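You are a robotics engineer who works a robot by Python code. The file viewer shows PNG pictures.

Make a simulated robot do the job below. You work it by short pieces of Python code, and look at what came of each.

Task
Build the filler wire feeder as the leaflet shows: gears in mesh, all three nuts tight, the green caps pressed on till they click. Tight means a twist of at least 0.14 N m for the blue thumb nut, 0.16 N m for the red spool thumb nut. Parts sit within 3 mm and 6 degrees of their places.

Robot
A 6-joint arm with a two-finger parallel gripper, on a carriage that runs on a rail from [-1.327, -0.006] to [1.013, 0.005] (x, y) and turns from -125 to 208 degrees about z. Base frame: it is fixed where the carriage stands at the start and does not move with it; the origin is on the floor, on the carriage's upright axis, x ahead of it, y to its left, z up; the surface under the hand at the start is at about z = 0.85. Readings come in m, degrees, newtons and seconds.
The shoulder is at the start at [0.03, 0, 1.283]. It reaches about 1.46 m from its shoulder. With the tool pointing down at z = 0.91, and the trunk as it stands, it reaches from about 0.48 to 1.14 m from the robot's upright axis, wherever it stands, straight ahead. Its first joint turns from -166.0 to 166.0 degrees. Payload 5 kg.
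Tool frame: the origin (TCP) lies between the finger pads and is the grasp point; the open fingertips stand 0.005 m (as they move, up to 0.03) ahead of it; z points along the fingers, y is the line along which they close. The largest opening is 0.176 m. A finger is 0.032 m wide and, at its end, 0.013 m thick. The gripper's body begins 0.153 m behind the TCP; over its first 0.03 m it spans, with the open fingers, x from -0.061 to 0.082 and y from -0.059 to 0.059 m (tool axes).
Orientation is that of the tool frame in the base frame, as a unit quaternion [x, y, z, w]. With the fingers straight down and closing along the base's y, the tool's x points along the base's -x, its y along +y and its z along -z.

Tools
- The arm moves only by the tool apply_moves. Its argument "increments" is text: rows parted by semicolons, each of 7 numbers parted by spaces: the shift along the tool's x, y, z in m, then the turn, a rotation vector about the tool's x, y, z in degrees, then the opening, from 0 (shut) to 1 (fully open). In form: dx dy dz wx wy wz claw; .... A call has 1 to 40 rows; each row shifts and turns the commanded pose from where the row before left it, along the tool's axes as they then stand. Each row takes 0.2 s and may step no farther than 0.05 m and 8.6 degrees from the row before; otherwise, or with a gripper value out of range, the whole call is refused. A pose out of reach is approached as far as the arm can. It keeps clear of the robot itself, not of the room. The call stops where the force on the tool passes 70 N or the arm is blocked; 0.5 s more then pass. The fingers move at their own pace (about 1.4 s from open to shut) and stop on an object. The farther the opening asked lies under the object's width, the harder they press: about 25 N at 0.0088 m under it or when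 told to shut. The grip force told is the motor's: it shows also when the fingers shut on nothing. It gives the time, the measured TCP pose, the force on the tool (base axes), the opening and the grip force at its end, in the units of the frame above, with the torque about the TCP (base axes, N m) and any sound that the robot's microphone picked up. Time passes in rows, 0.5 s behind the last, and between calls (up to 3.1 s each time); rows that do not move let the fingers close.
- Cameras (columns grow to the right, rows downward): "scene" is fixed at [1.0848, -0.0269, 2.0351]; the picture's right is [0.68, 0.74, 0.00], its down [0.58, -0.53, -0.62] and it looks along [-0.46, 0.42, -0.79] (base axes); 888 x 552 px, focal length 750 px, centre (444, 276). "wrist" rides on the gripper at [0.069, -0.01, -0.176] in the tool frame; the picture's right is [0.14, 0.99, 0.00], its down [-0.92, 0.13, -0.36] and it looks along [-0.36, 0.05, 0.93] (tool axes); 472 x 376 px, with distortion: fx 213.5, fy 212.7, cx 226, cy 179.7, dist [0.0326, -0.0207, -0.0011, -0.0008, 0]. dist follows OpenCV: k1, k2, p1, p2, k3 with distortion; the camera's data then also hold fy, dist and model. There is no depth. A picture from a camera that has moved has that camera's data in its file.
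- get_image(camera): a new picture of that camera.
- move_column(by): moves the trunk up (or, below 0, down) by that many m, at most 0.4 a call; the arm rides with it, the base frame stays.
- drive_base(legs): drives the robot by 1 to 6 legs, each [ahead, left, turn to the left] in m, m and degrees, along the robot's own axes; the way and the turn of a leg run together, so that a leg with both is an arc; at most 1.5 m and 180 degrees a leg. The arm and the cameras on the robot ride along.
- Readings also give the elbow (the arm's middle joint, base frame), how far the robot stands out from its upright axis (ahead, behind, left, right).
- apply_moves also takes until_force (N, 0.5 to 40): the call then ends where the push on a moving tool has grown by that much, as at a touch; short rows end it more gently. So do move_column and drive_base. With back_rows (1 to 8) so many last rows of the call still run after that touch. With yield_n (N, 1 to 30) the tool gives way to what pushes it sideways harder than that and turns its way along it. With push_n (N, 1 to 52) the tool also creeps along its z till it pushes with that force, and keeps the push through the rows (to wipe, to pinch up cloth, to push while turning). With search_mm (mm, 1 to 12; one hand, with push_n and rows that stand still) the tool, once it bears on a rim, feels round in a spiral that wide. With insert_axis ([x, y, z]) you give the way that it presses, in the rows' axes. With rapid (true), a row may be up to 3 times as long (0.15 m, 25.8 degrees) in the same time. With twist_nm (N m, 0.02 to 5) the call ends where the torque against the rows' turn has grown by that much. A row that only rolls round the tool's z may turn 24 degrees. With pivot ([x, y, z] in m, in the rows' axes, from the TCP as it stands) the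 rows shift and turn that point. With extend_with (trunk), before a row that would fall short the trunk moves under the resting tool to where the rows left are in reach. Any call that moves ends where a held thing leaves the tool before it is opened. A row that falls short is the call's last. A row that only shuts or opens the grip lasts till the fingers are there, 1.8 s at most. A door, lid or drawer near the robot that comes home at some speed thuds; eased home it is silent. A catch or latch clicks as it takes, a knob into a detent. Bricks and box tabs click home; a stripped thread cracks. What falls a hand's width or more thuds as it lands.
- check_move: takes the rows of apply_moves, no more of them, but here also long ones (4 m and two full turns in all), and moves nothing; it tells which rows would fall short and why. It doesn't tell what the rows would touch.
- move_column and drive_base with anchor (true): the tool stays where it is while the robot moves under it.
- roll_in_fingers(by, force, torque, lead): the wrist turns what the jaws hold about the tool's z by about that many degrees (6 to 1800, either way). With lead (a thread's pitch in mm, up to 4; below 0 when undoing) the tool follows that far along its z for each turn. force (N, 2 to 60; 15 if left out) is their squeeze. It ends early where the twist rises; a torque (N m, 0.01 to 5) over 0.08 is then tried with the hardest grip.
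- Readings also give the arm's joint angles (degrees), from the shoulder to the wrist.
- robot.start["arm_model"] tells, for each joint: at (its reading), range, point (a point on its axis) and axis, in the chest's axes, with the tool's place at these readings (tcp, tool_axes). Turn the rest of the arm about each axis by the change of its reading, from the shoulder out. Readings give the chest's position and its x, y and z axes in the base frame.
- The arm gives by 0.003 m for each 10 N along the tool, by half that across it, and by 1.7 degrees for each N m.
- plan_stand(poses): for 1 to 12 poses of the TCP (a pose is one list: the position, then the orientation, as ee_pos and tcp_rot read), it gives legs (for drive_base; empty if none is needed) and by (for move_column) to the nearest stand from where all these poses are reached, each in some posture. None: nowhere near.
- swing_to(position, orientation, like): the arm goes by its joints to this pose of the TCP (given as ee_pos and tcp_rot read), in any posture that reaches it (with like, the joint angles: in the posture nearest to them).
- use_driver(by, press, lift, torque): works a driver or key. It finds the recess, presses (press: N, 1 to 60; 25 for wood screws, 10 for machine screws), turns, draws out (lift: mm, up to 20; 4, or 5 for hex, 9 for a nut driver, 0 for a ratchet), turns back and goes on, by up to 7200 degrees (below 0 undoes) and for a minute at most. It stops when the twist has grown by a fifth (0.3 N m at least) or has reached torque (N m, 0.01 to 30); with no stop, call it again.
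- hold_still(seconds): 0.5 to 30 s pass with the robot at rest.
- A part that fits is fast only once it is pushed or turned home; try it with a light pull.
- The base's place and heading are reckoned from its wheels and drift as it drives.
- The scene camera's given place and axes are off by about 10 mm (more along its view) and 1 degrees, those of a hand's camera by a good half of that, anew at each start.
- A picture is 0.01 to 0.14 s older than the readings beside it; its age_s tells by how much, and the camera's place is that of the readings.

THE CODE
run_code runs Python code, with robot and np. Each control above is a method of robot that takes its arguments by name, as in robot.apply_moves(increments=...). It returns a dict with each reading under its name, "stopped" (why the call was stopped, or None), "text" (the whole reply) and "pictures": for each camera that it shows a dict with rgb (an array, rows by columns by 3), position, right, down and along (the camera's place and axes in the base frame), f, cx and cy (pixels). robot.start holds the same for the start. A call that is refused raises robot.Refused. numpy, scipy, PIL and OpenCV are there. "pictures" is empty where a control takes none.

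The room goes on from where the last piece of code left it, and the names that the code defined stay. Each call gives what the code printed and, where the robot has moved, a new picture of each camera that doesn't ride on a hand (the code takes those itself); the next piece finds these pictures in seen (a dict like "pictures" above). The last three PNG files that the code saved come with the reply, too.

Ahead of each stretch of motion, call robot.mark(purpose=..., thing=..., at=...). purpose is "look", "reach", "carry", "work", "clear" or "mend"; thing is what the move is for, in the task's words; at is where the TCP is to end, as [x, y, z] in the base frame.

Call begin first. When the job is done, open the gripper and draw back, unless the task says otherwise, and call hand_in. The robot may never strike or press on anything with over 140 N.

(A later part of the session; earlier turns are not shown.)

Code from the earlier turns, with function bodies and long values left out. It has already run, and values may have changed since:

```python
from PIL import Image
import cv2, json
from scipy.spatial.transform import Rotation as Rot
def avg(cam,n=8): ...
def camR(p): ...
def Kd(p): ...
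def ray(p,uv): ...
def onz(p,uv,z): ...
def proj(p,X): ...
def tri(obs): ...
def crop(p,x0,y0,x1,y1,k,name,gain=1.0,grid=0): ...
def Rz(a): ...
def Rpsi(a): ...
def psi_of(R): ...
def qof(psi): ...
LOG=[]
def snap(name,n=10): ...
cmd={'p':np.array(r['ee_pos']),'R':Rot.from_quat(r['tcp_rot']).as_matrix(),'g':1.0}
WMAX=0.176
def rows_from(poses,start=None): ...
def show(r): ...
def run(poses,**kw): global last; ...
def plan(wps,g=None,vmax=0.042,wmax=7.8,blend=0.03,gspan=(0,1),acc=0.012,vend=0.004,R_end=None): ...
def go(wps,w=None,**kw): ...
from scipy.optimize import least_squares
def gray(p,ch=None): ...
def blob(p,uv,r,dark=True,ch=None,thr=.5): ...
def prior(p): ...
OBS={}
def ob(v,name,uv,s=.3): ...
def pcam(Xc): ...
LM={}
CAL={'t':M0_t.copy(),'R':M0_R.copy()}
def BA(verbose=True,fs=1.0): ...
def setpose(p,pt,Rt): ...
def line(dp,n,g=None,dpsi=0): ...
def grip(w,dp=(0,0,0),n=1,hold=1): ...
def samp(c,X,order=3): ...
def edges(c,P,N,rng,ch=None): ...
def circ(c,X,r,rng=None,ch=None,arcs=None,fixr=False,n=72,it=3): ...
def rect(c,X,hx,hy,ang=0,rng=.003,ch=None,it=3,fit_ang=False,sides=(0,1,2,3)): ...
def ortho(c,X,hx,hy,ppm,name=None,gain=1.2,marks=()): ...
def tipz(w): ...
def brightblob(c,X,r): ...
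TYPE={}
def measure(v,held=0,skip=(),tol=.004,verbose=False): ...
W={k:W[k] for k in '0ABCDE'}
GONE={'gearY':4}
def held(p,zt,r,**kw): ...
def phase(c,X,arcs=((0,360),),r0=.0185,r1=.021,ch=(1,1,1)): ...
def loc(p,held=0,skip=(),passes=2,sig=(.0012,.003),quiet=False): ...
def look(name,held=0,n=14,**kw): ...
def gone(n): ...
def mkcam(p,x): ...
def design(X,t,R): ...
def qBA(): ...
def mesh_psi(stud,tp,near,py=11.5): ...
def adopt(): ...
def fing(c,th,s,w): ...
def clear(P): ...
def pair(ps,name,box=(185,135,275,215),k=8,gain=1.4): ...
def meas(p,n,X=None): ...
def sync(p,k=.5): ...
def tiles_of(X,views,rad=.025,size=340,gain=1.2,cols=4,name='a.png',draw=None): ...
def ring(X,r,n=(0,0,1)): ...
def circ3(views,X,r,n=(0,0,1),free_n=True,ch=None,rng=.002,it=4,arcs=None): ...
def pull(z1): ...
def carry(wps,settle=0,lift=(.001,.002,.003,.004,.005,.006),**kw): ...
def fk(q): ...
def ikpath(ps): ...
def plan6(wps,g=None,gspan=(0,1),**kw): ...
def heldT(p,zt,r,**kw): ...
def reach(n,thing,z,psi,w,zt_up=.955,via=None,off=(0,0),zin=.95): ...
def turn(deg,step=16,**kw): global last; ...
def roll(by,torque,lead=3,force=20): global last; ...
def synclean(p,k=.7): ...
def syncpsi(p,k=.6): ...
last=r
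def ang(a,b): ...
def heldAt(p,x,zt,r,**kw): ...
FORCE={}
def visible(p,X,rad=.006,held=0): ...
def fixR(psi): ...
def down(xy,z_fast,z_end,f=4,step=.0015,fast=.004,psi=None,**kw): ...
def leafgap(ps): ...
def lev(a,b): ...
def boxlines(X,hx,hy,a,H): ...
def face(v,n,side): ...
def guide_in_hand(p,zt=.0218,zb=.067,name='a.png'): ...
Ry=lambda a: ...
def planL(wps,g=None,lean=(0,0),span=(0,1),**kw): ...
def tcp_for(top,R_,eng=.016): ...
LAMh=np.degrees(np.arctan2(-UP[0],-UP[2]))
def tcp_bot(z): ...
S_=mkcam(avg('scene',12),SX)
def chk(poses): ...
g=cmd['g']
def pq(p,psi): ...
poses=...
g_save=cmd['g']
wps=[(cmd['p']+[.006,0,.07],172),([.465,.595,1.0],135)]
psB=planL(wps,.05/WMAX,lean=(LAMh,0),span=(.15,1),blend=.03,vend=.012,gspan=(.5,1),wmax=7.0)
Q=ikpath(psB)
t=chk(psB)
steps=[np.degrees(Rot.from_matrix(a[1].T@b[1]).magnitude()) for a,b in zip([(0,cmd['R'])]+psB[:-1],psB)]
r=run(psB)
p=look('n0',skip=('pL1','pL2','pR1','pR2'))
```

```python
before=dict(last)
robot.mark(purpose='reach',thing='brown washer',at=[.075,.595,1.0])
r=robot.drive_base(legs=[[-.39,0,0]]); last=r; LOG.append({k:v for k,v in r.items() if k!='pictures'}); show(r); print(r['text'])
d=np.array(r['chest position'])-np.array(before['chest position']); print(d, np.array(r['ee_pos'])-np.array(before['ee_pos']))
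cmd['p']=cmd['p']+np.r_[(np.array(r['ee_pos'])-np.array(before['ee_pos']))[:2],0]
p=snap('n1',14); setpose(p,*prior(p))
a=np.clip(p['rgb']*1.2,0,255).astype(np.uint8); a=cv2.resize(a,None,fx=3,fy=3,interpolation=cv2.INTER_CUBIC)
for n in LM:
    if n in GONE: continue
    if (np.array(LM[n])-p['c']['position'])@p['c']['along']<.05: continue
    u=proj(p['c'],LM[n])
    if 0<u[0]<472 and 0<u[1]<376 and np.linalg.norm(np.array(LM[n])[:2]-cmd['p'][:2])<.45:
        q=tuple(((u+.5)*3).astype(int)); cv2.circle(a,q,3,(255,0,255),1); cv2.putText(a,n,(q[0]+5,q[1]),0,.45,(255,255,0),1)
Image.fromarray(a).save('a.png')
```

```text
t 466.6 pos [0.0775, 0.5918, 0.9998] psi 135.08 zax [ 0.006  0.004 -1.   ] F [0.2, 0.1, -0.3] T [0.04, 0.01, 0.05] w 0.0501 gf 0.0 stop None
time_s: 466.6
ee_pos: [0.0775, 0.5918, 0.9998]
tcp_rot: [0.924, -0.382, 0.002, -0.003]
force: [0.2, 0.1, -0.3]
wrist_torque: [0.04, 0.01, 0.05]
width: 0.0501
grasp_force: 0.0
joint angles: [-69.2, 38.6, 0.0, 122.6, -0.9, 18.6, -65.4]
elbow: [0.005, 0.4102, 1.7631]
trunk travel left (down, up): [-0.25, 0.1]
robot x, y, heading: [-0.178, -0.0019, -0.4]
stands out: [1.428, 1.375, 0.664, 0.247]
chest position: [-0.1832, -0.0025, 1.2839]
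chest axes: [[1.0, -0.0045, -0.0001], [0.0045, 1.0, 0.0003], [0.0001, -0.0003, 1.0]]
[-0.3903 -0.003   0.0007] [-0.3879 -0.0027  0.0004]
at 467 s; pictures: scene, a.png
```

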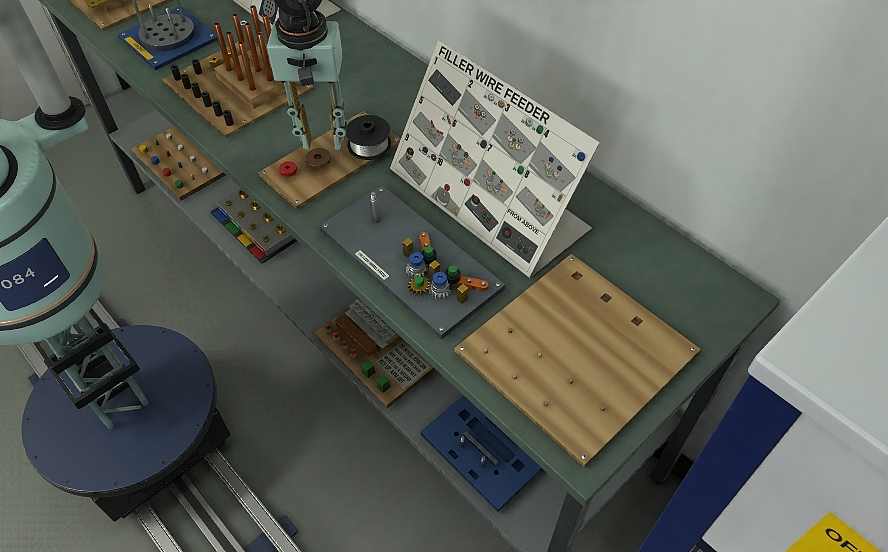

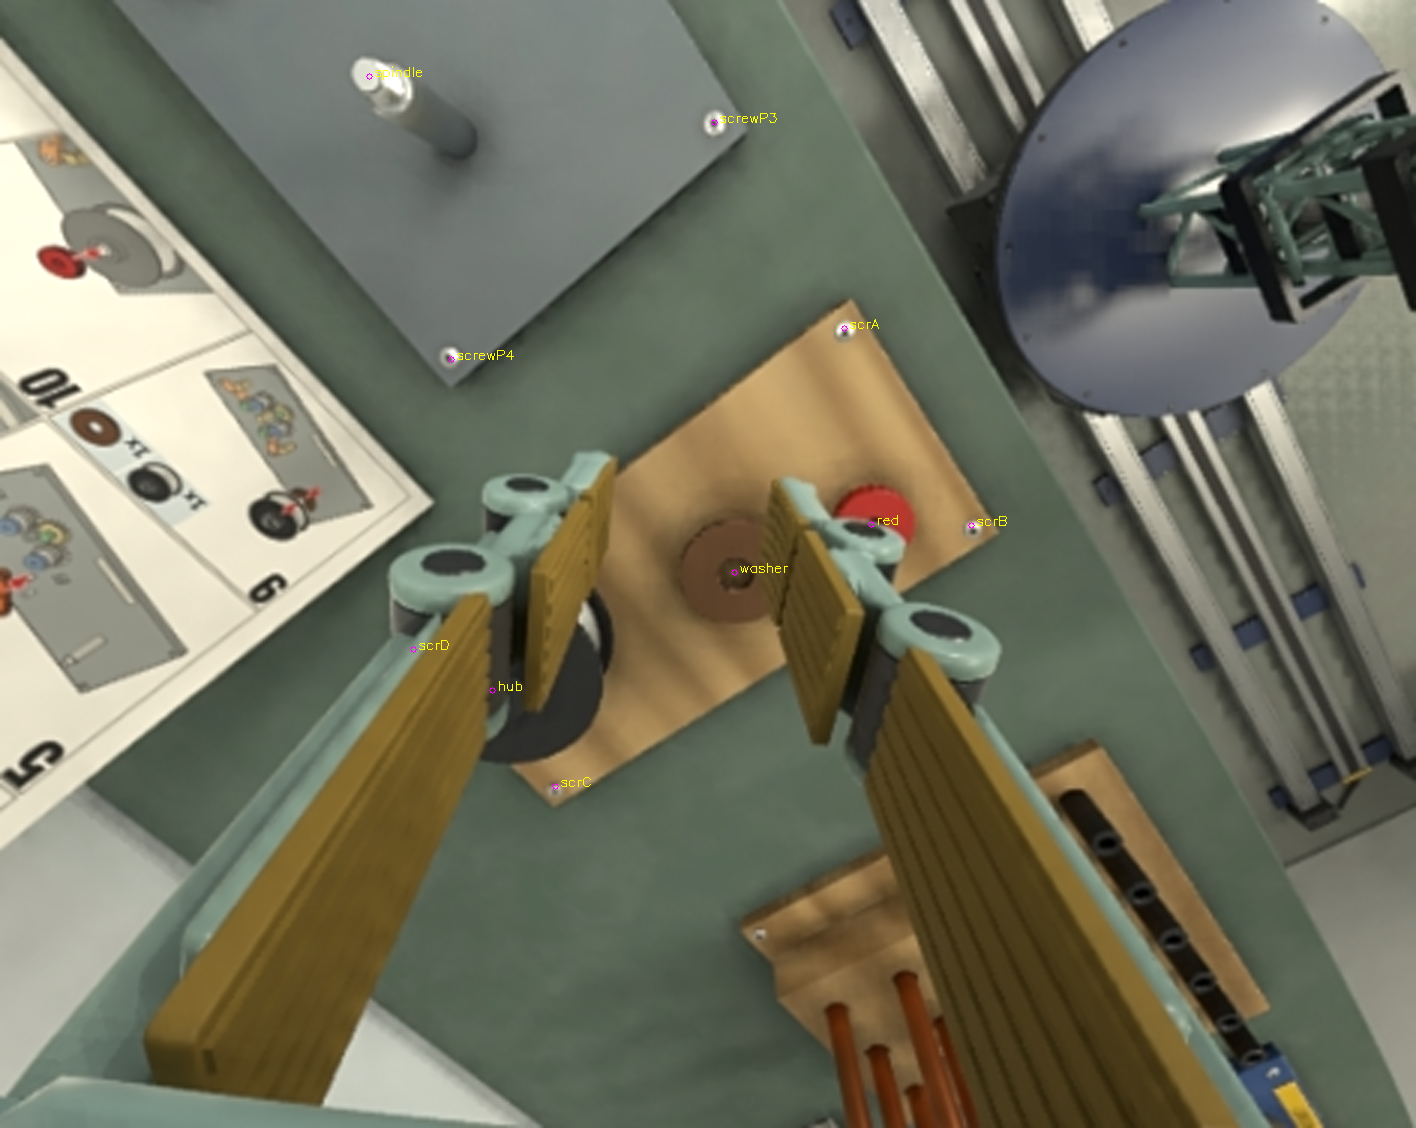

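```python
_fk0=fk
def fk(q):
    a,B=_fk0(q); c0=np.array([.2069,.0013,1.2828]); Rr=Rz(-.25)
    return Rr@(a-c0)+np.array([-.1832,-.0025,1.2839]),Rr@B
print(fk(last['joint angles'])[0],last['ee_pos'])
TYPE.update(scrA=('screw',.0042),scrB=('screw',.0042),scrC=('screw',.0042),scrD=('screw',.0042),spindle=('tip',.0046))
SK=('pL1','pL2','pR1','pR2','studL','studR')
syncpsi(p,1.0) if False else None
FORCE['n1']=['screwP3','screwP4','scrA','scrB','scrC','spindle']
p=loc(W['n1'],skip=SK)
for n in FORCE['n1']:
    if ('n1',n) in OBS: print(n,np.round((onz(p['c'],OBS[('n1',n)][0],LM[n][2])-LM[n])*1000,2))
print(circ(p['c'],LM['spindle'],.0046,rng=.0015,arcs=[(-80,100)]))
Xw,rw,q=circ(p['c'],LM['washer'],.028,rng=.003,arcs=[(-50,170)]); print(Xw,rw,q)
print(circ(p['c'],Xw,.0085,rng=.002))
X,r_,nn,q=circ3(['l7','l8','b6','m2','m3'],LM['washer'],.028,free_n=False,rng=.003,arcs='far'); print(X,r_,q)
print(tri([(p['c'],proj(p['c'],Xw))]+[(W[v]['c'],proj(W[v]['c'],X)) for v in ('l7','m3')]))
tiles_of(Xw,['n1','n0'],rad=.05,size=600,cols=2,gain=1.6,draw=[ring(Xw,rw),ring(Xw,.0085)])
```

```text
[0.0768 0.5901 0.9996] [0.0775, 0.5918, 0.9998]
n1 6 ['screwP3', 'screwP4', 'scrA', 'scrB', 'scrC', 'spindle'] rms 1.20 
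  pose [0.0777 0.5921 0.998 ] psi 135.15 zax [ 0.0065  0.0012 -1.    ] pose-cmd [ 0.59 -0.22 -2.02]
screwP3 [-0.04  0.16  0.  ]
screwP4 [ 1.5  -1.36  0.  ]
scrA [ 0.32 -0.16  0.  ]
scrB [-0.44 -0.1   0.  ]
scrC [-0.83  0.81  0.  ]
spindle [-0.12  0.02  0.  ]
(array([0.236 , 0.5913, 0.9444]), np.float64(0.004162615969917877), 0.03277016255383795)
[0.0157 0.6114 0.879 ] 0.028339113879046078 0.2254397488258261
(array([0.0148, 0.6109, 0.879 ]), np.float64(0.00903552405846085), 0.19352450200499122)
[0.0158 0.6115 0.8808] 0.027887470594879844 0.14315173011287402
(array([0.0164, 0.6113, 0.881 ]), [array([-0.1,  0.1]), array([ 0.1, -0.1]), array([0.1, 0. ])])
at 467 s; pictures: a.png
```

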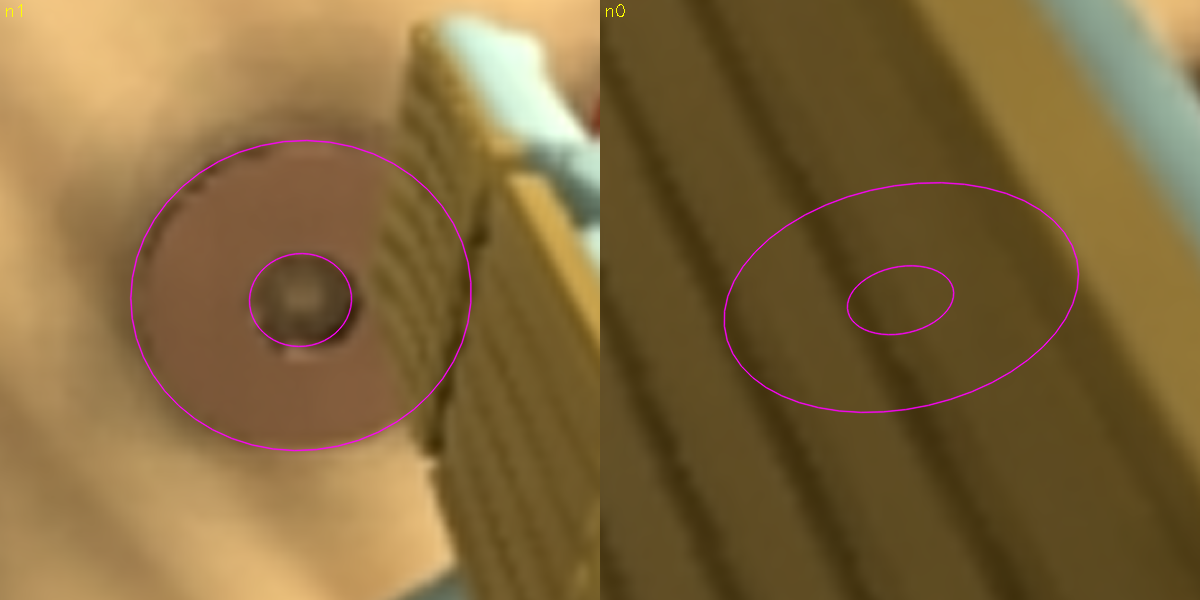

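```python
LM['screwP4']=np.array([.1761,.6557,.8663])
p=loc(W['n1'],skip=SK)
LM['washer']=np.array([.0155,.6112,.8803]); Xw=LM['washer']
cmd['p'][:2]+=.7*(p['T'][0]-cmd['p'])[:2]; syncpsi(p,.6)
ps=plan([([Xw[0]+.004,Xw[1]-.001,.965],103),([Xw[0],Xw[1],.924],95)],.072/WMAX,blend=.03,vend=.003,gspan=(0,.7))
t=chk(ps); print(t,len(ps)); assert t.startswith('every')
robot.mark(purpose='reach',thing='brown washer',at=[Xw[0],Xw[1],.903])
run(ps); cmd['psi']=95
p=look('n2',skip=SK)
crop(p,0,0,472,376,3,'a.png',1.2)
```

```text
n1 6 ['screwP3', 'screwP4', 'scrA', 'scrB', 'scrC', 'spindle'] rms 0.71 
  pose [0.0776 0.5921 0.9981] psi 135.14 zax [ 0.0071  0.0015 -1.    ] pose-cmd [ 0.54 -0.2  -1.87]
every row is in reach 10
t 469.0 pos [0.0141, 0.6098, 0.923] psi 95.35 zax [ 0.0083  0.0032 -1.    ] F [0.8, -0.4, -0.3] T [-0.02, 0.0, 0.01] w 0.0725 gf 0.1 stop None
   > joints allow a turn about the tool's z of: [190.0, -150.0]
   meas-cmd mm [-1.4 -1.4 -1. ]
n2 4 ['screwP4', 'scrA', 'scrB', 'scrC'] rms 0.71 
  pose [0.0163 0.61   0.9213] psi 95.26 zax [ 0.0069  0.0012 -1.    ] pose-cmd [ 0.75 -1.23 -2.67]
at 469 s; pictures: scene, a.png
```

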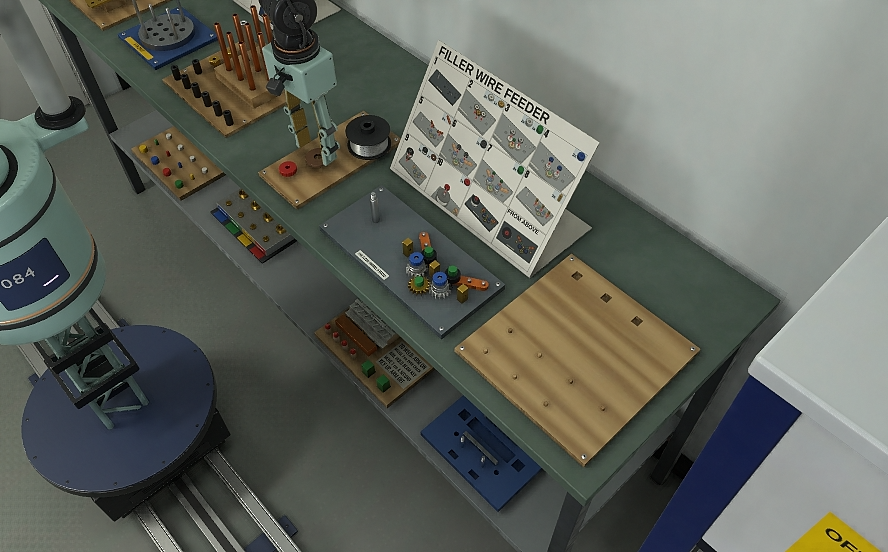

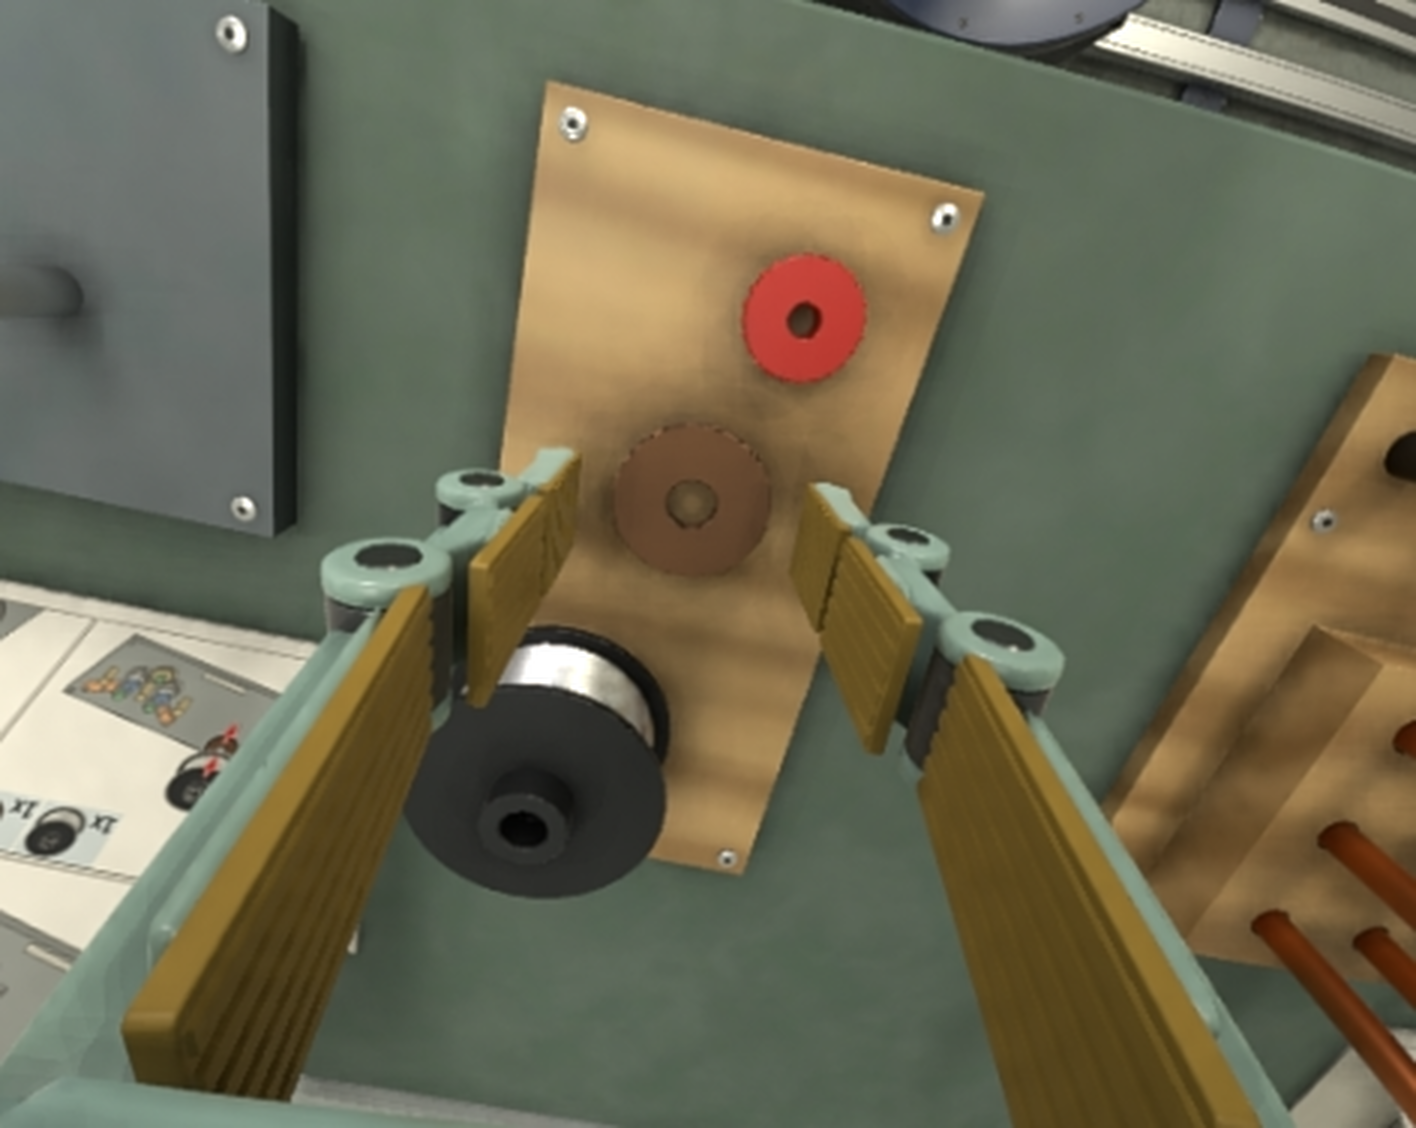

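```python
FORCE['n2']=['screwP3','screwP4','scrA','scrB','scrC']
p=loc(W['n2'],skip=SK)
def cam_of(v): return S_ if v=='scene' else W[v]['c']
O2=[]
for v in ('n1','n2'):
    for n in ('screwP3','screwP4','scrA','scrB','scrC','spindle'):
        if (v,n) in OBS: O2.append((v,n,np.array(OBS[(v,n)][0]),.25))
def addc(v,n,X,r,sg=.3,**kw):
    c=cam_of(v); Y_,r_,q=circ(c,X,r,**kw); O2.append((v,n,proj(c,Y_),sg)); print(v,n,Y_,round(r_*1000,2),round(q,3)); return Y_,r_
c=p['c']
LM['red']=np.r_[onz(c,np.array((267.5,106.0)),.878)]; LM['hub']=onz(c,np.array((174.0,276.0)),.921)
Xw_,rw=addc('n2','washer',LM['washer'],.028,rng=.002,arcs=[(-20,200)])
circ(c,Xw_,.009,rng=.002)
addc('n2','washer',Xw_,.009,rng=.002)
addc('n1','washer',LM['washer'],.009,rng=.002,sg=.4)
for v in ('l7','l8','b6','m2','m3'): addc(v,'washer',LM['washer'],.028,rng=.003,sg=.5,ch=None,fixr=True)
Xr_,rr=addc('n2','red',LM['red'],.019,rng=.002)
addc('n2','red',Xr_,.0052,rng=.0015)
O2+=[('l7','red',np.array((221,370.3)),.5),('m3','red',np.array((216,326.9)),.5),('scene','red',np.array((286.9,166.7)),.7)]
addc('n0','red',LM['red'],.005,rng=.003,sg=.5,fixr=True)
Xh_,rh=addc('n2','hub',LM['hub'],.0085,rng=.002)
print(circ(c,Xh_,.016,rng=.002))
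tiles_of(Xh_,['n2','n0','scene'],rad=.06,size=500,cols=3,gain=2.0,draw=[ring(Xh_,rh),ring(Xh_,.016),ring(Xh_-[0,0,.014],.049),ring(np.r_[Xh_[:2],.8615],.049)])
tiles_of(Xr_,['n2','n0','l7','scene'],rad=.03,size=380,cols=4,gain=1.3,name='b.png',draw=[ring(Xr_,rr),ring(Xr_,.005),ring(np.r_[Xr_[:2],.8615],rr)])
tiles_of(Xw_,['n2','n1','l7','scene'],rad=.04,size=380,cols=4,gain=1.6,name='c.png',draw=[ring(Xw_,rw),ring(Xw_,.009)])
```

```text
n2 5 ['screwP3', 'screwP4', 'scrA', 'scrB', 'scrC'] rms 0.69 
  pose [0.0163 0.6099 0.9214] psi 95.22 zax [ 0.0073  0.0011 -1.    ] pose-cmd [ 0.76 -1.31 -2.63]
n2 washer [0.0147 0.6115 0.8803] 27.22 0.188
n2 washer [0.0154 0.6103 0.8803] 9.08 0.132
n1 washer [0.0153 0.6107 0.8803] 9.0 0.192
l7 washer [0.0152 0.6114 0.8803] 28.0 0.299
l8 washer [0.0142 0.6115 0.8803] 28.0 0.303
b6 washer [0.0152 0.611  0.8803] 28.0 0.218
m2 washer [0.014  0.6117 0.8803] 28.0 0.306
m3 washer [0.0139 0.6119 0.8803] 28.0 0.302
n2 red [-0.0051  0.5436  0.878 ] 18.87 0.34
n2 red [-0.0054  0.5441  0.878 ] 5.41 0.082
n0 red [-0.0067  0.5428  0.878 ] 5.0 0.189
n2 hub [0.0474 0.7271 0.921 ] 8.21 0.116
(array([0.0475, 0.7272, 0.921 ]), np.float64(0.015826811337163), 0.1591879612547253)
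at 469 s; pictures: a.png, b.png, c.png
```

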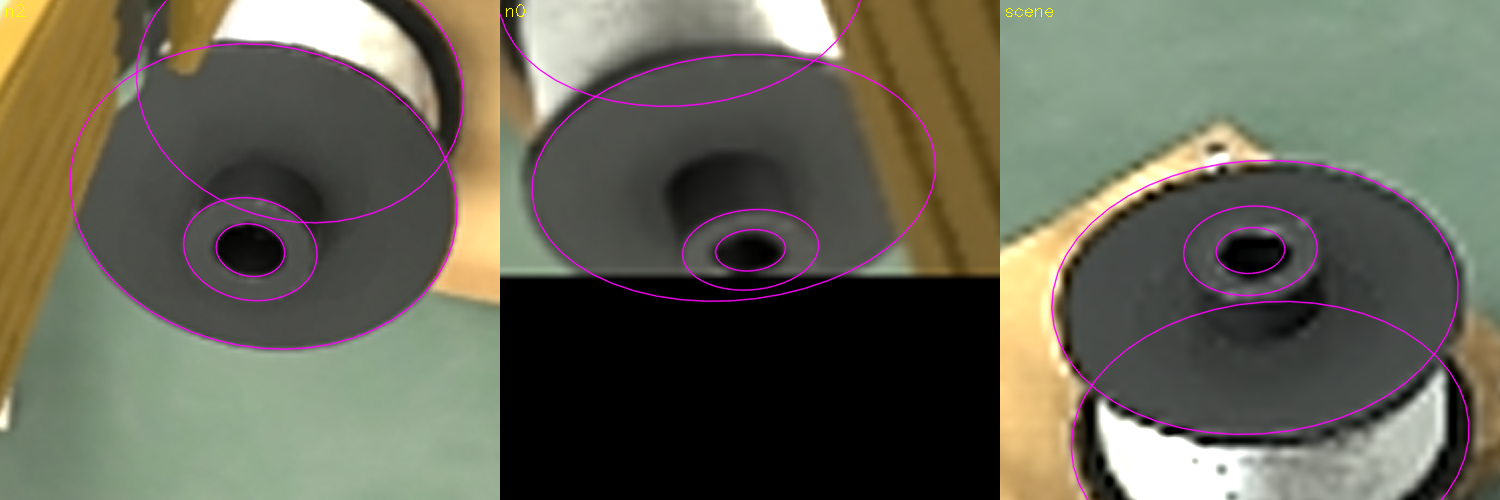

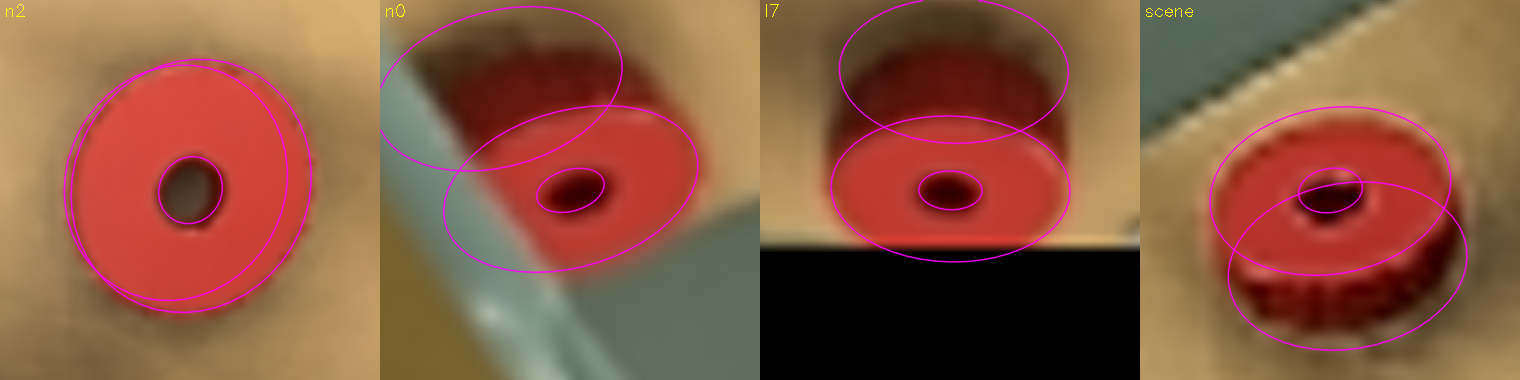

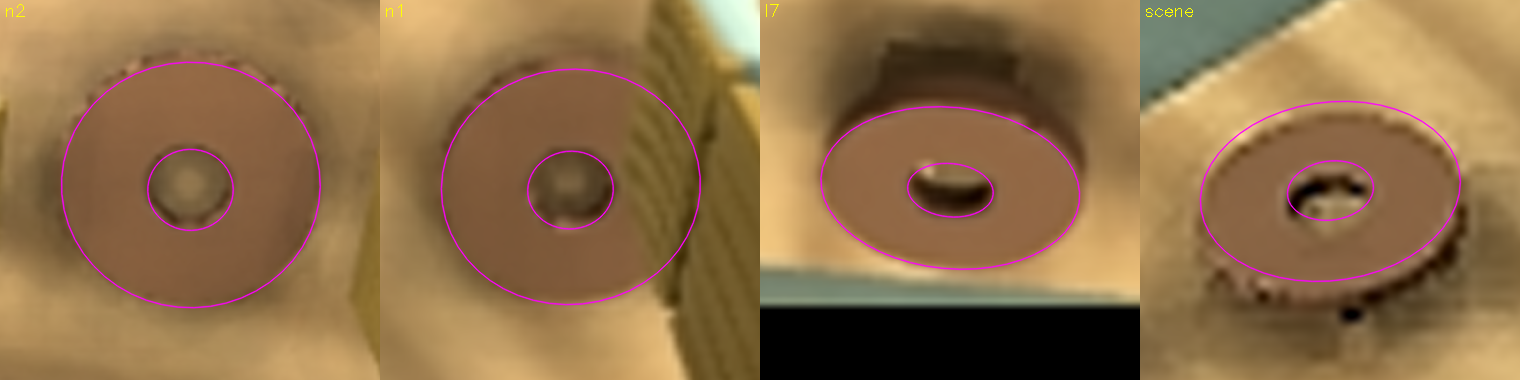

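```python
def addm(v,n,sg=.4):
    try:
        Y_,ok,s,info=meas(W[v],n)
        print(v,n,np.round((Y_-LM[n])*1000,1),ok)
        if ok: O2.append((v,n,proj(W[v]['c'],Y_),sg))
    except Exception as e: print(v,n,e)
for v,n in [('n0','scrA'),('n0','scrB'),('n0','screwP3'),('l7','scrA'),('l8','scrA'),('l9','scrA'),('b6','scrA'),('l7','screwP3'),('b6','screwP3')]: addm(v,n)
addc('n0','hub',LM['hub'],.0082,rng=.003,sg=.6,fixr=True,arcs=[(-100,100)])
O2+=[('scene','hub',np.array((366.2,124.6)),1.2)]
O2=[(v,n,u,(1.2 if v=='scene' else s)) for v,n,u,s in O2]
def bundle2(O,free,lms,zfix):
    pri={v:prior(W[v]) for v in free}; L0={n:np.array(LM[n],float) for n in lms}
    def unpack(x):
        T={}
        for i,v in enumerate(free): T[v]=(pri[v][0]+x[6*i:6*i+3],Rot.from_rotvec(x[6*i+3:6*i+6]).as_matrix()@pri[v][1])
        o=6*len(free); L={n:L0[n]+x[o+3*j:o+3*j+3] for j,n in enumerate(lms)}
        return T,L,x[-6:]
    def res(x):
        T,L,c6=unpack(x); e=[]
        for v,n,u,s in O:
            X=L.get(n,LM[n])
            if v in T: pt,Rt=T[v]; q=pcam(((X-(pt+Rt@CAL['t']))@(Rt@CAL['R']))[None])[0]
            else: q=proj(cam_of(v),X)
            e+=list((q-u)/s)
        for i,v in enumerate(free): e+=list((x[6*i:6*i+3]-c6[:3])/.0006)+list((x[6*i+3:6*i+6]-c6[3:])/.0018)
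        e+=list(c6/np.array([.003,.002,.0005,.001,.001,.004]))
        for n in lms:
            s=zfix.get(n,(.004,.004)); e+=list((L[n]-L0[n])/np.array([s[0],s[0],s[1]]))
        return np.array(e)
    s=least_squares(res,np.zeros(6*len(free)+3*len(lms)+6),x_scale=.001,loss='soft_l1')
    T,L,c6=unpack(s.x); print('common',np.round(c6*1000,2),'rms',np.sqrt((s.fun**2).mean()))
    for v in free: print(v,T[v][0],np.round((T[v][0]-pri[v][0])*1000,2),T[v][1][:,2])
    for n in lms: print(n,L[n],np.round((L[n]-L0[n])*1000,2))
    return T,L,c6
LMS=['screwP3','screwP4','scrA','scrB','scrC','spindle','washer','red','hub']
ZF=dict(screwP3=(.0006,.0002),screwP4=(.001,.0002),scrA=(.002,.0002),scrB=(.003,.0002),scrC=(.003,.0002),spindle=(.0005,.0007))
T_,L_,c6=bundle2(O2,['n1','n2'],LMS,ZF)
```

```text
n0 scrA [-0.5 -1.7  0. ] True
n0 scrB [-2.4 -2.1  0. ] True
n0 screwP3 [ 0.4 -1.2  0. ] True
l7 scrA [-0.8  0.3  0. ] True
l8 scrA [-1.3 -0.3  0. ] True
l9 scrA [-1.2  0.1  0. ] True
b6 scrA [-1.9 -0.2  0. ] True
l7 screwP3 [ 0.1 -0.3  0. ] True
b6 screwP3 [ 0.1 -0.6  0. ] True
n0 hub [0.0463 0.7288 0.921 ] 8.2 0.104
common [ 0.01 -0.42  0.03 -0.12 -0.03 -0.39] rms 0.5625678982615965
n1 [0.0775 0.5918 0.9997] [-0.13 -0.05  0.13] [ 0.0049  0.002  -1.    ]
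n2 [0.0153 0.6096 0.9231] [ 0.15 -0.85 -0.04] [ 0.0054  0.0024 -1.    ]
screwP3 [0.1765 0.505  0.8663] [-0.17 -0.36 -0.06]
screwP4 [0.1763 0.6553 0.8663] [ 0.17 -0.44  0.01]
scrA [0.0767 0.5044 0.8623] [-0.77 -0.32  0.05]
scrB [-0.0434  0.5038  0.8622] [-1.79 -0.61  0.02]
scrC [-0.0448  0.7858  0.8622] [-2.12  2.24  0.02]
spindle [0.2359 0.5909 0.9445] [ 0.2  -0.02  0.16]
washer [0.0139 0.6113 0.8799] [-1.63  0.12 -0.44]
red [-0.0066  0.5436  0.8779] [-1.43 -0.11 -0.14]
hub [0.0467 0.7285 0.9212] [-0.83  1.54  0.17]
at 469 s; pictures: none, as the robot has not moved
```

```python
for n in LMS: LM[n]=L_[n]
for v in T_: setpose(W[v],*T_[v])
LM['scrD']=np.array([.0753,.7864,.8622])
p=W['n2']; Xw=LM['washer']; sync(p,.6); synclean(p,.5)
ps=plan([([Xw[0],Xw[1],.902],95)],.066/WMAX,vend=.003)
ps+=[(ps[-1][0],ps[-1][1],.044/WMAX)]*2
robot.mark(purpose='reach',thing='brown washer',at=[Xw[0],Xw[1],.902])
run(ps)
FORCE['n3']=['screwP3','screwP4','scrA','scrB','scrC']
p=look('n3',held=.03,skip=SK)
zt=p['T'][0][2]-Xw[2]; print('zt',zt)
print(heldT(p,zt,.009,rng=.002)); print(heldT(p,zt,.0278,rng=.002,arcs=[(-50,50),(130,230)]))
crop(p,170,110,300,220,9,'a.png',1.4)
```

```text
t 470.6 pos [0.0126, 0.6131, 0.9014] psi 95.27 zax [ 0.0083  0.0032 -1.    ] F [0.2, 0.0, 1.0] T [0.01, -0.02, 0.01] w 0.0562 gf 24.5 stop None
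   > mean force: [0.13, -0.38, -0.03]
   > joints allow a turn about the tool's z of: [190.0, -150.0]
   meas-cmd mm [-1.3  1.8 -0.6]
n3 5 ['screwP3', 'screwP4', 'scrA', 'scrB', 'scrC'] rms 2.87 
  pose [0.0136 0.6127 0.9023] psi 95.24 zax [ 0.0052 -0.0003 -1.    ] pose-cmd [-0.32  1.34  0.34]
zt 0.02247683151986357
(array([ 0.0019, -0.0001,  0.0225]), np.float64(0.00891703573817515), 0.16381282166519961)
(array([ 0.0014, -0.0003,  0.0225]), np.float64(0.028276778163476075), 0.23063477680317895)
at 471 s; pictures: scene, a.png
```

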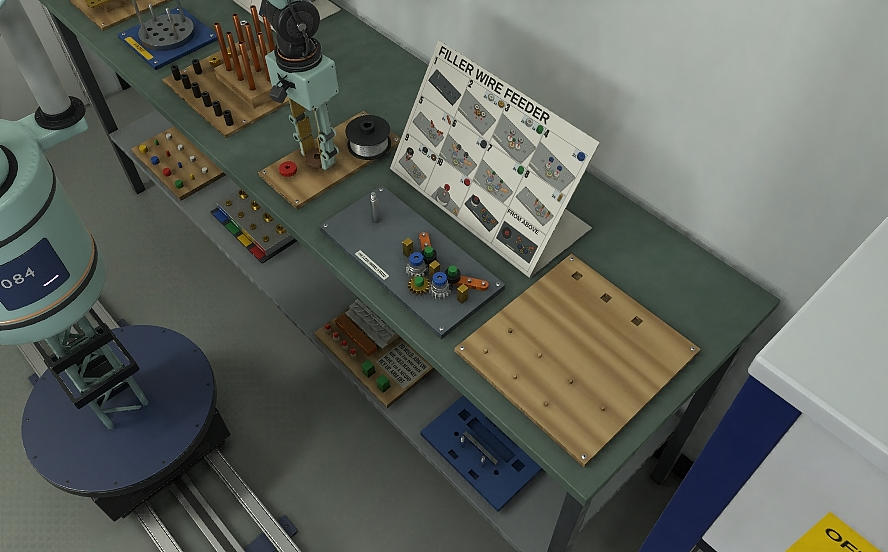

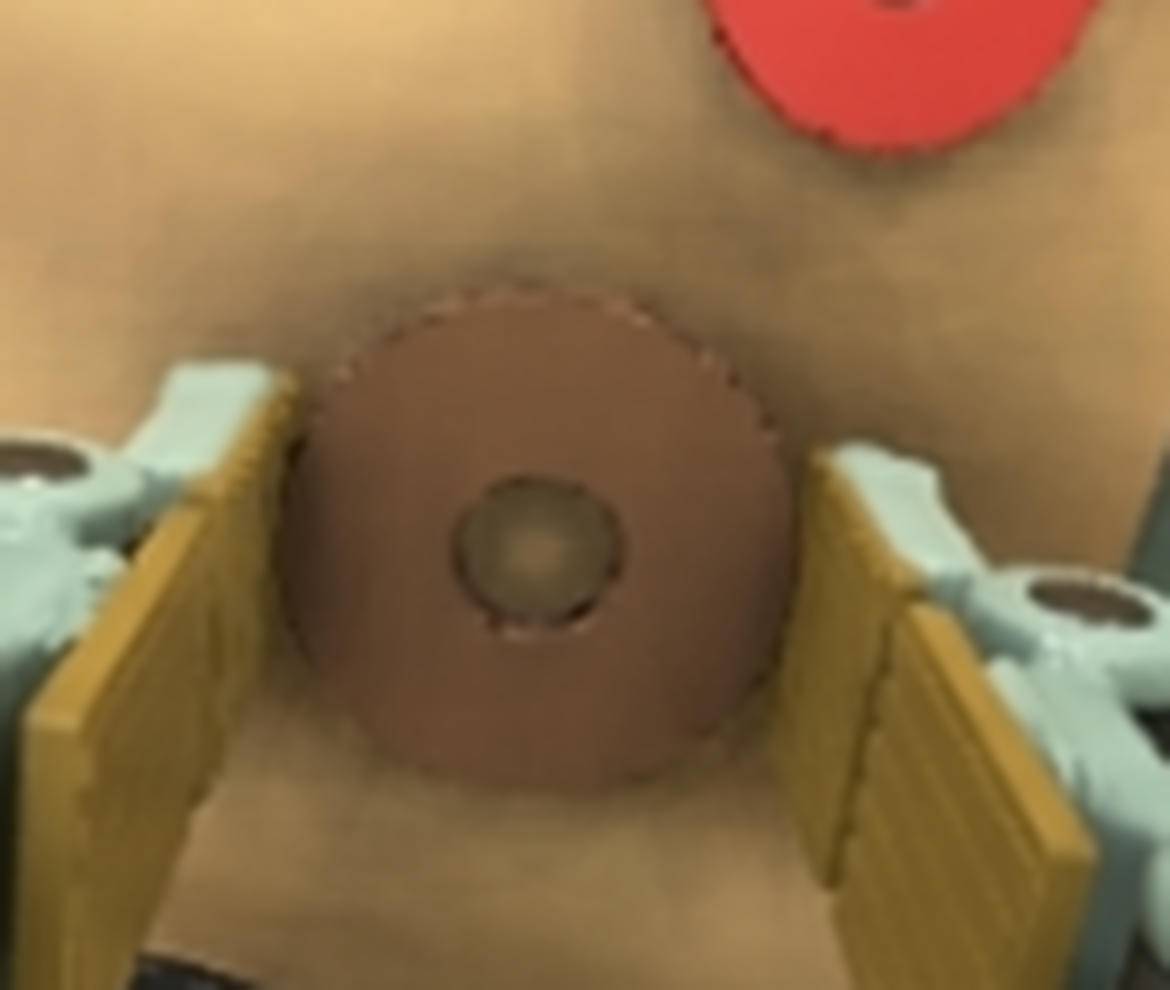

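```python
HW=np.array([.0016,0,.0225]); Sp=np.array(LM['spindle']); PW=125
tgt=Sp-Rpsi(PW)@np.array([HW[0],0,0])
wps=[([cmd['p'][0]+.012,cmd['p'][1]-.001,.955],97),([.15,.598,.996],114),([tgt[0],tgt[1],.996],PW),([tgt[0],tgt[1],.977],PW)]
t=chk(plan(wps)); print(t); assert t.startswith('every')
robot.mark(purpose='carry',thing='brown washer',at=[tgt[0],tgt[1],.896])
carry(wps)
FORCE['n4']=['screwP3','screwP4','labA','labB']
p=look('n4',held=.03,skip=('pL1','pL2','pR1','pR2','spindle'))
Hh,r1,q=heldT(p,HW[2],.009,rng=.002); print(Hh,r1,q); print(heldT(p,HW[2],.0278,rng=.002,arcs=[(-50,50),(130,230)]))
pt,Rt=p['T']; B=pt+Rt@(HW+[0,0,.005]); print('bottom',B,'to spindle',np.round((Sp-B)*1000,2))
crop(p,0,0,472,376,3,'a.png',1.2)
tiles_of(Sp,['n4'],rad=.035,size=700,cols=1,gain=1.4,name='b.png',draw=[ring(Sp,.0046),ring(pt+Rt@HW,.009)])
```

```text
every row is in reach
t 475.0 pos [0.2332, 0.5922, 0.9781] psi 124.82 zax [ 0.0089 -0.0002 -1.    ] F [-1.2, 0.1, -0.4] T [0.0, -0.04, -0.01] w 0.0562 gf 24.4 stop None
   > joints allow a turn about the tool's z of: [240.0, -100.0]
   meas-cmd mm [-1.8  0.   1.1]
n4 8 ['labA', 'labB', 'screwP3', 'screwP4', 'studL', 'scrA', 'scrB', 'scrD'] rms 0.60 
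  pose [0.2341 0.5921 0.9777] psi 124.84 zax [ 0.0078 -0.0009 -1.    ] pose-cmd [-0.92 -0.04  0.72]
[ 0.0024 -0.0001  0.0225] 0.008010606446016512 0.12311260447138006
(array([0.0013, 0.0003, 0.0225]), np.float64(0.027616423147501665), 0.08584988841662913)
bottom [0.2352 0.5908 0.9502] to spindle [ 0.71  0.07 -5.68]
at 475 s; pictures: scene, a.png, b.png
```

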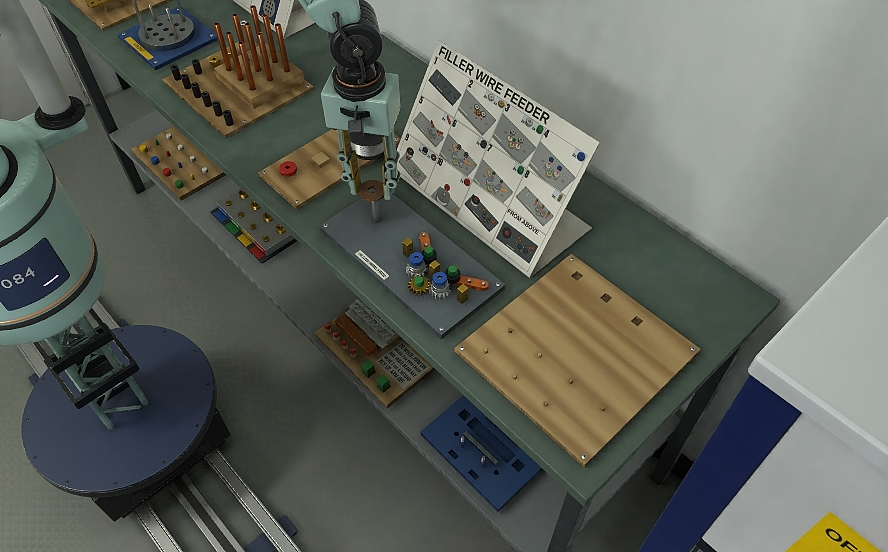

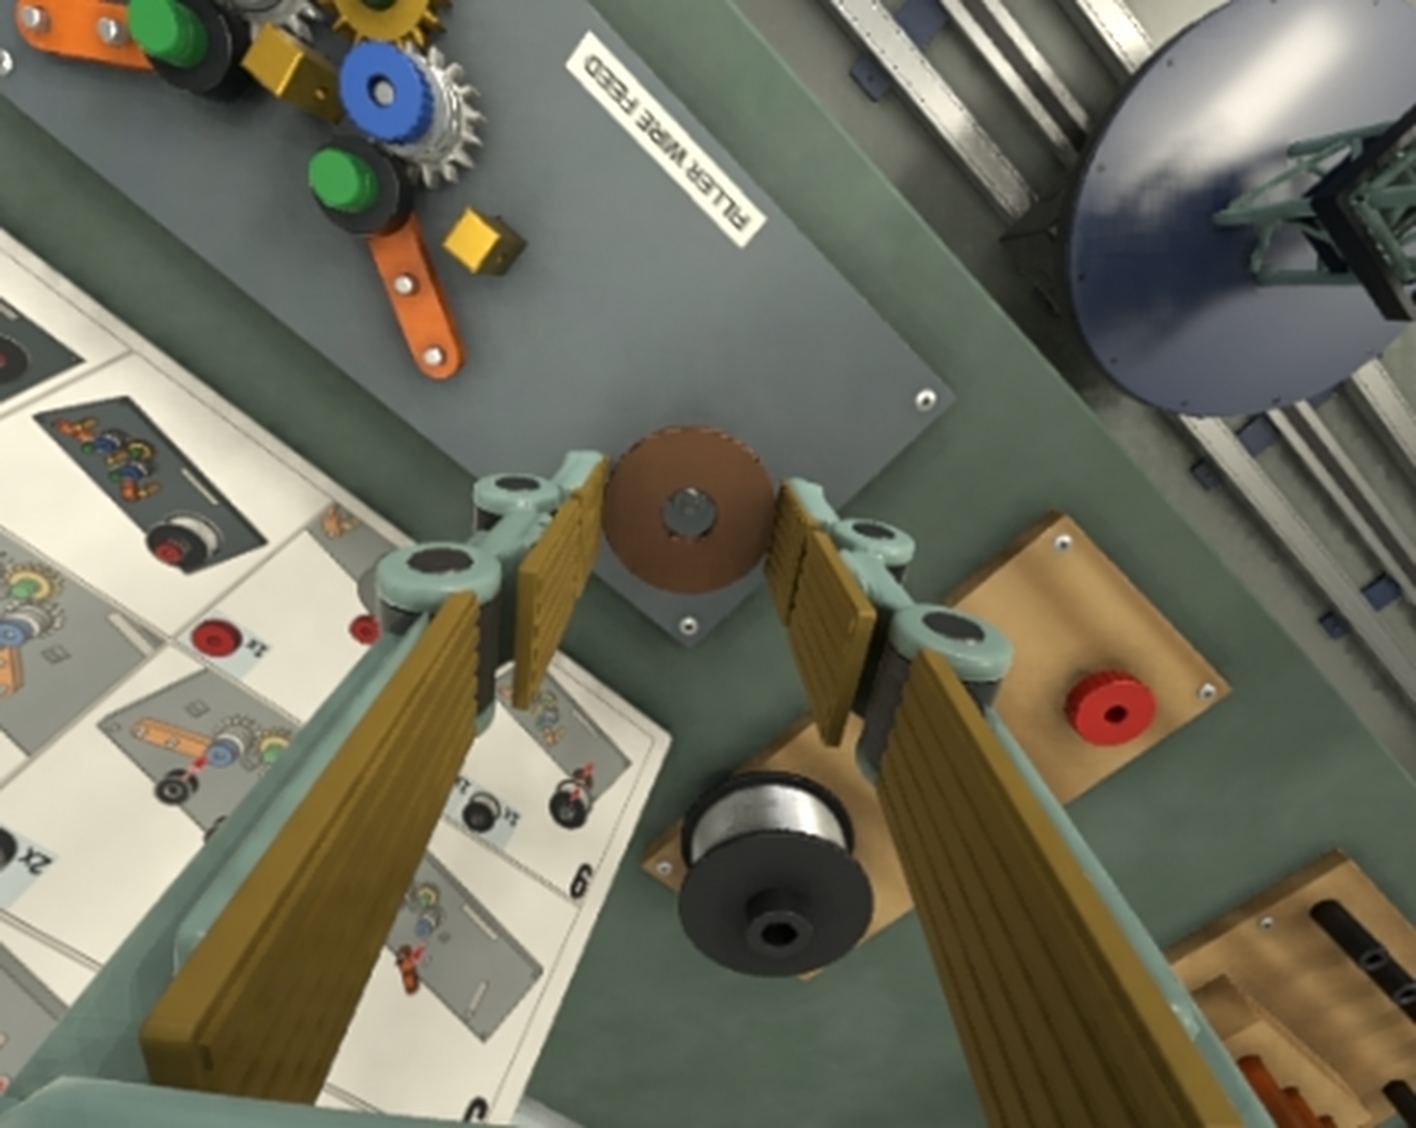

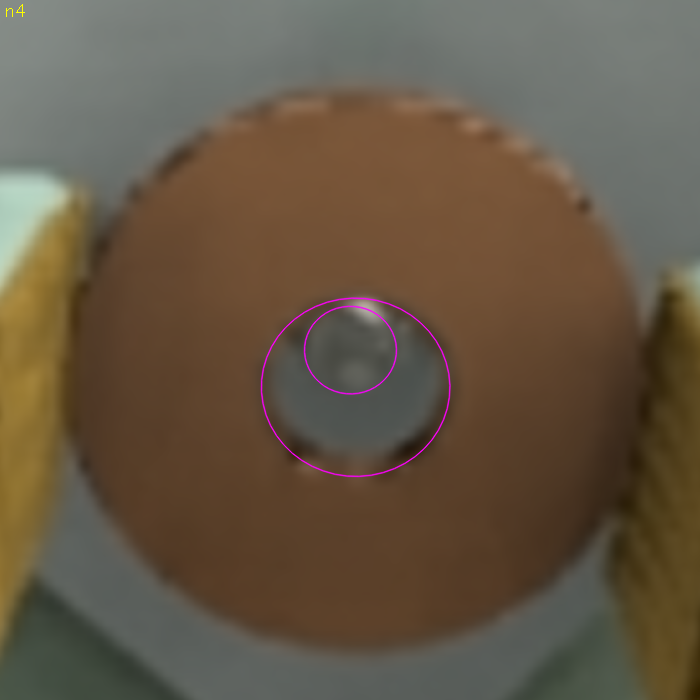

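```python
sync(p,.5); synclean(p,.6)
down(tgt,.965,.9612,f=4,psi=PW)
FORCE['n5']=FORCE['n4']+['spindle']
p=look('n5',held=.03,skip=('pL1','pL2','pR1','pR2','spindle'))
pt,Rt=p['T']; B=pt+Rt@(HW+[0,0,.005]); print('bottom',B,'to spindle',np.round((Sp-B)*1000,2))
print(circ(p['c'],Sp,.0042,rng=.0015))
tiles_of(Sp,['n5'],rad=.035,size=700,cols=1,gain=1.4,name='b.png',draw=[ring(Sp,.0046),ring(pt+Rt@HW,.009)])
```

```text
t 476.6 pos [0.235, 0.5908, 0.9618] psi 125.33 zax [ 0.001   0.0063 -1.    ] F [-0.4, -1.0, -0.9] T [0.0, -0.01, 0.02] w 0.0562 gf 24.9 stop None
   > joints allow a turn about the tool's z of: [240.0, -100.0]
   meas-cmd mm [ 0.  -1.4  0.6]
n5 8 ['labA', 'labB', 'screwP3', 'screwP4', 'studL', 'scrA', 'scrB', 'scrD'] rms 0.78 
  pose [0.2351 0.5922 0.9611] psi 125.33 zax [ 0.0014  0.0041 -1.    ] pose-cmd [ 0.14  0.05 -0.15]
bottom [0.2361 0.591  0.9335] to spindle [-0.19 -0.17 11.  ]
(array([0.2359, 0.5911, 0.9445]), np.float64(0.004472256493597638), 0.13395160338868944)
at 477 s; pictures: scene, b.png
```

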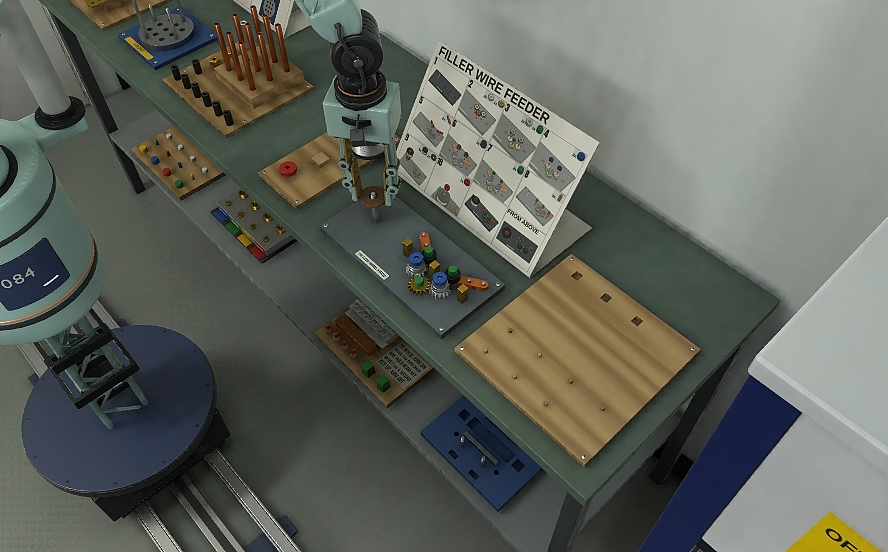

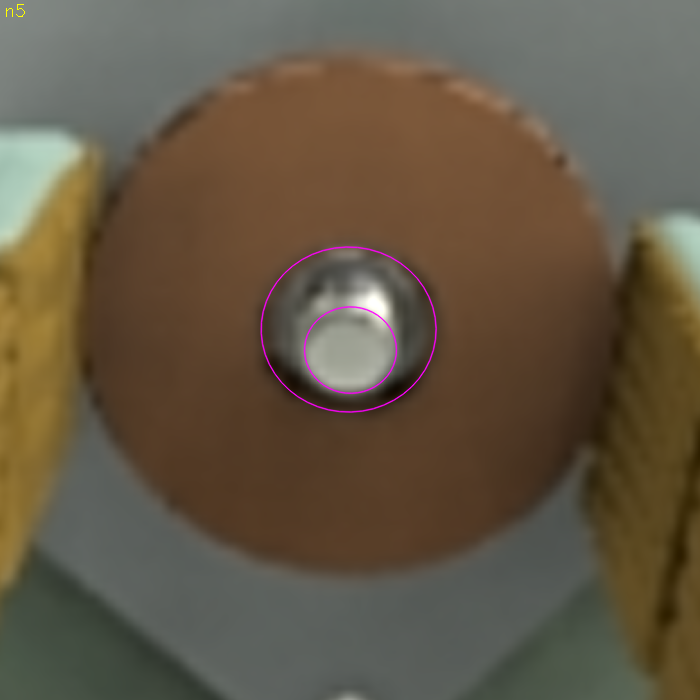

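```python
zs=np.r_[.9595,.9575,.955,np.arange(.951,.9,-.005),.8985,.897,.8962]
r=run([(np.r_[tgt[:2],z],cmd['R'],cmd['g']) for z in zs],until_force=6)
if r['stopped']: cmd['p'][2]=r['ee_pos'][2]
FORCE['n6']=FORCE['n4']
p=look('n6',held=.03,skip=('pL1','pL2','pR1','pR2','spindle','studL','studR'))
pt,Rt=p['T']; B=pt+Rt@(HW+[0,0,.005]); print('bottom',B,'to spindle',np.round((Sp-B)*1000,2))
print(heldT(p,HW[2],.0278,rng=.002,arcs=[(-50,50),(130,230)]))
crop(p,0,0,472,376,3,'a.png',1.2)
```

```text
t 480.3 pos [0.2353, 0.5926, 0.896] psi 125.49 zax [-0.0009  0.0027 -1.    ] F [-0.4, -1.9, 0.5] T [-0.07, 0.04, -0.04] w 0.0562 gf 24.9 stop None
   > joints allow a turn about the tool's z of: [240.0, -100.0]
   meas-cmd mm [ 0.3  0.4 -0.2]
n6 7 ['labA', 'labB', 'screwP3', 'screwP4', 'scrA', 'scrB', 'scrD'] rms 2.34 
  pose [0.2358 0.5931 0.8995] psi 125.39 zax [ 0.0156 -0.0004 -0.9999] pose-cmd [0.78 0.95 3.27]
bottom [0.2371 0.5918 0.872 ] to spindle [-1.22 -0.95 72.56]
(array([ 0.0015, -0.0006,  0.0225]), np.float64(0.02767204322078468), 0.2922350647280164)
at 480 s; pictures: scene, a.png
```

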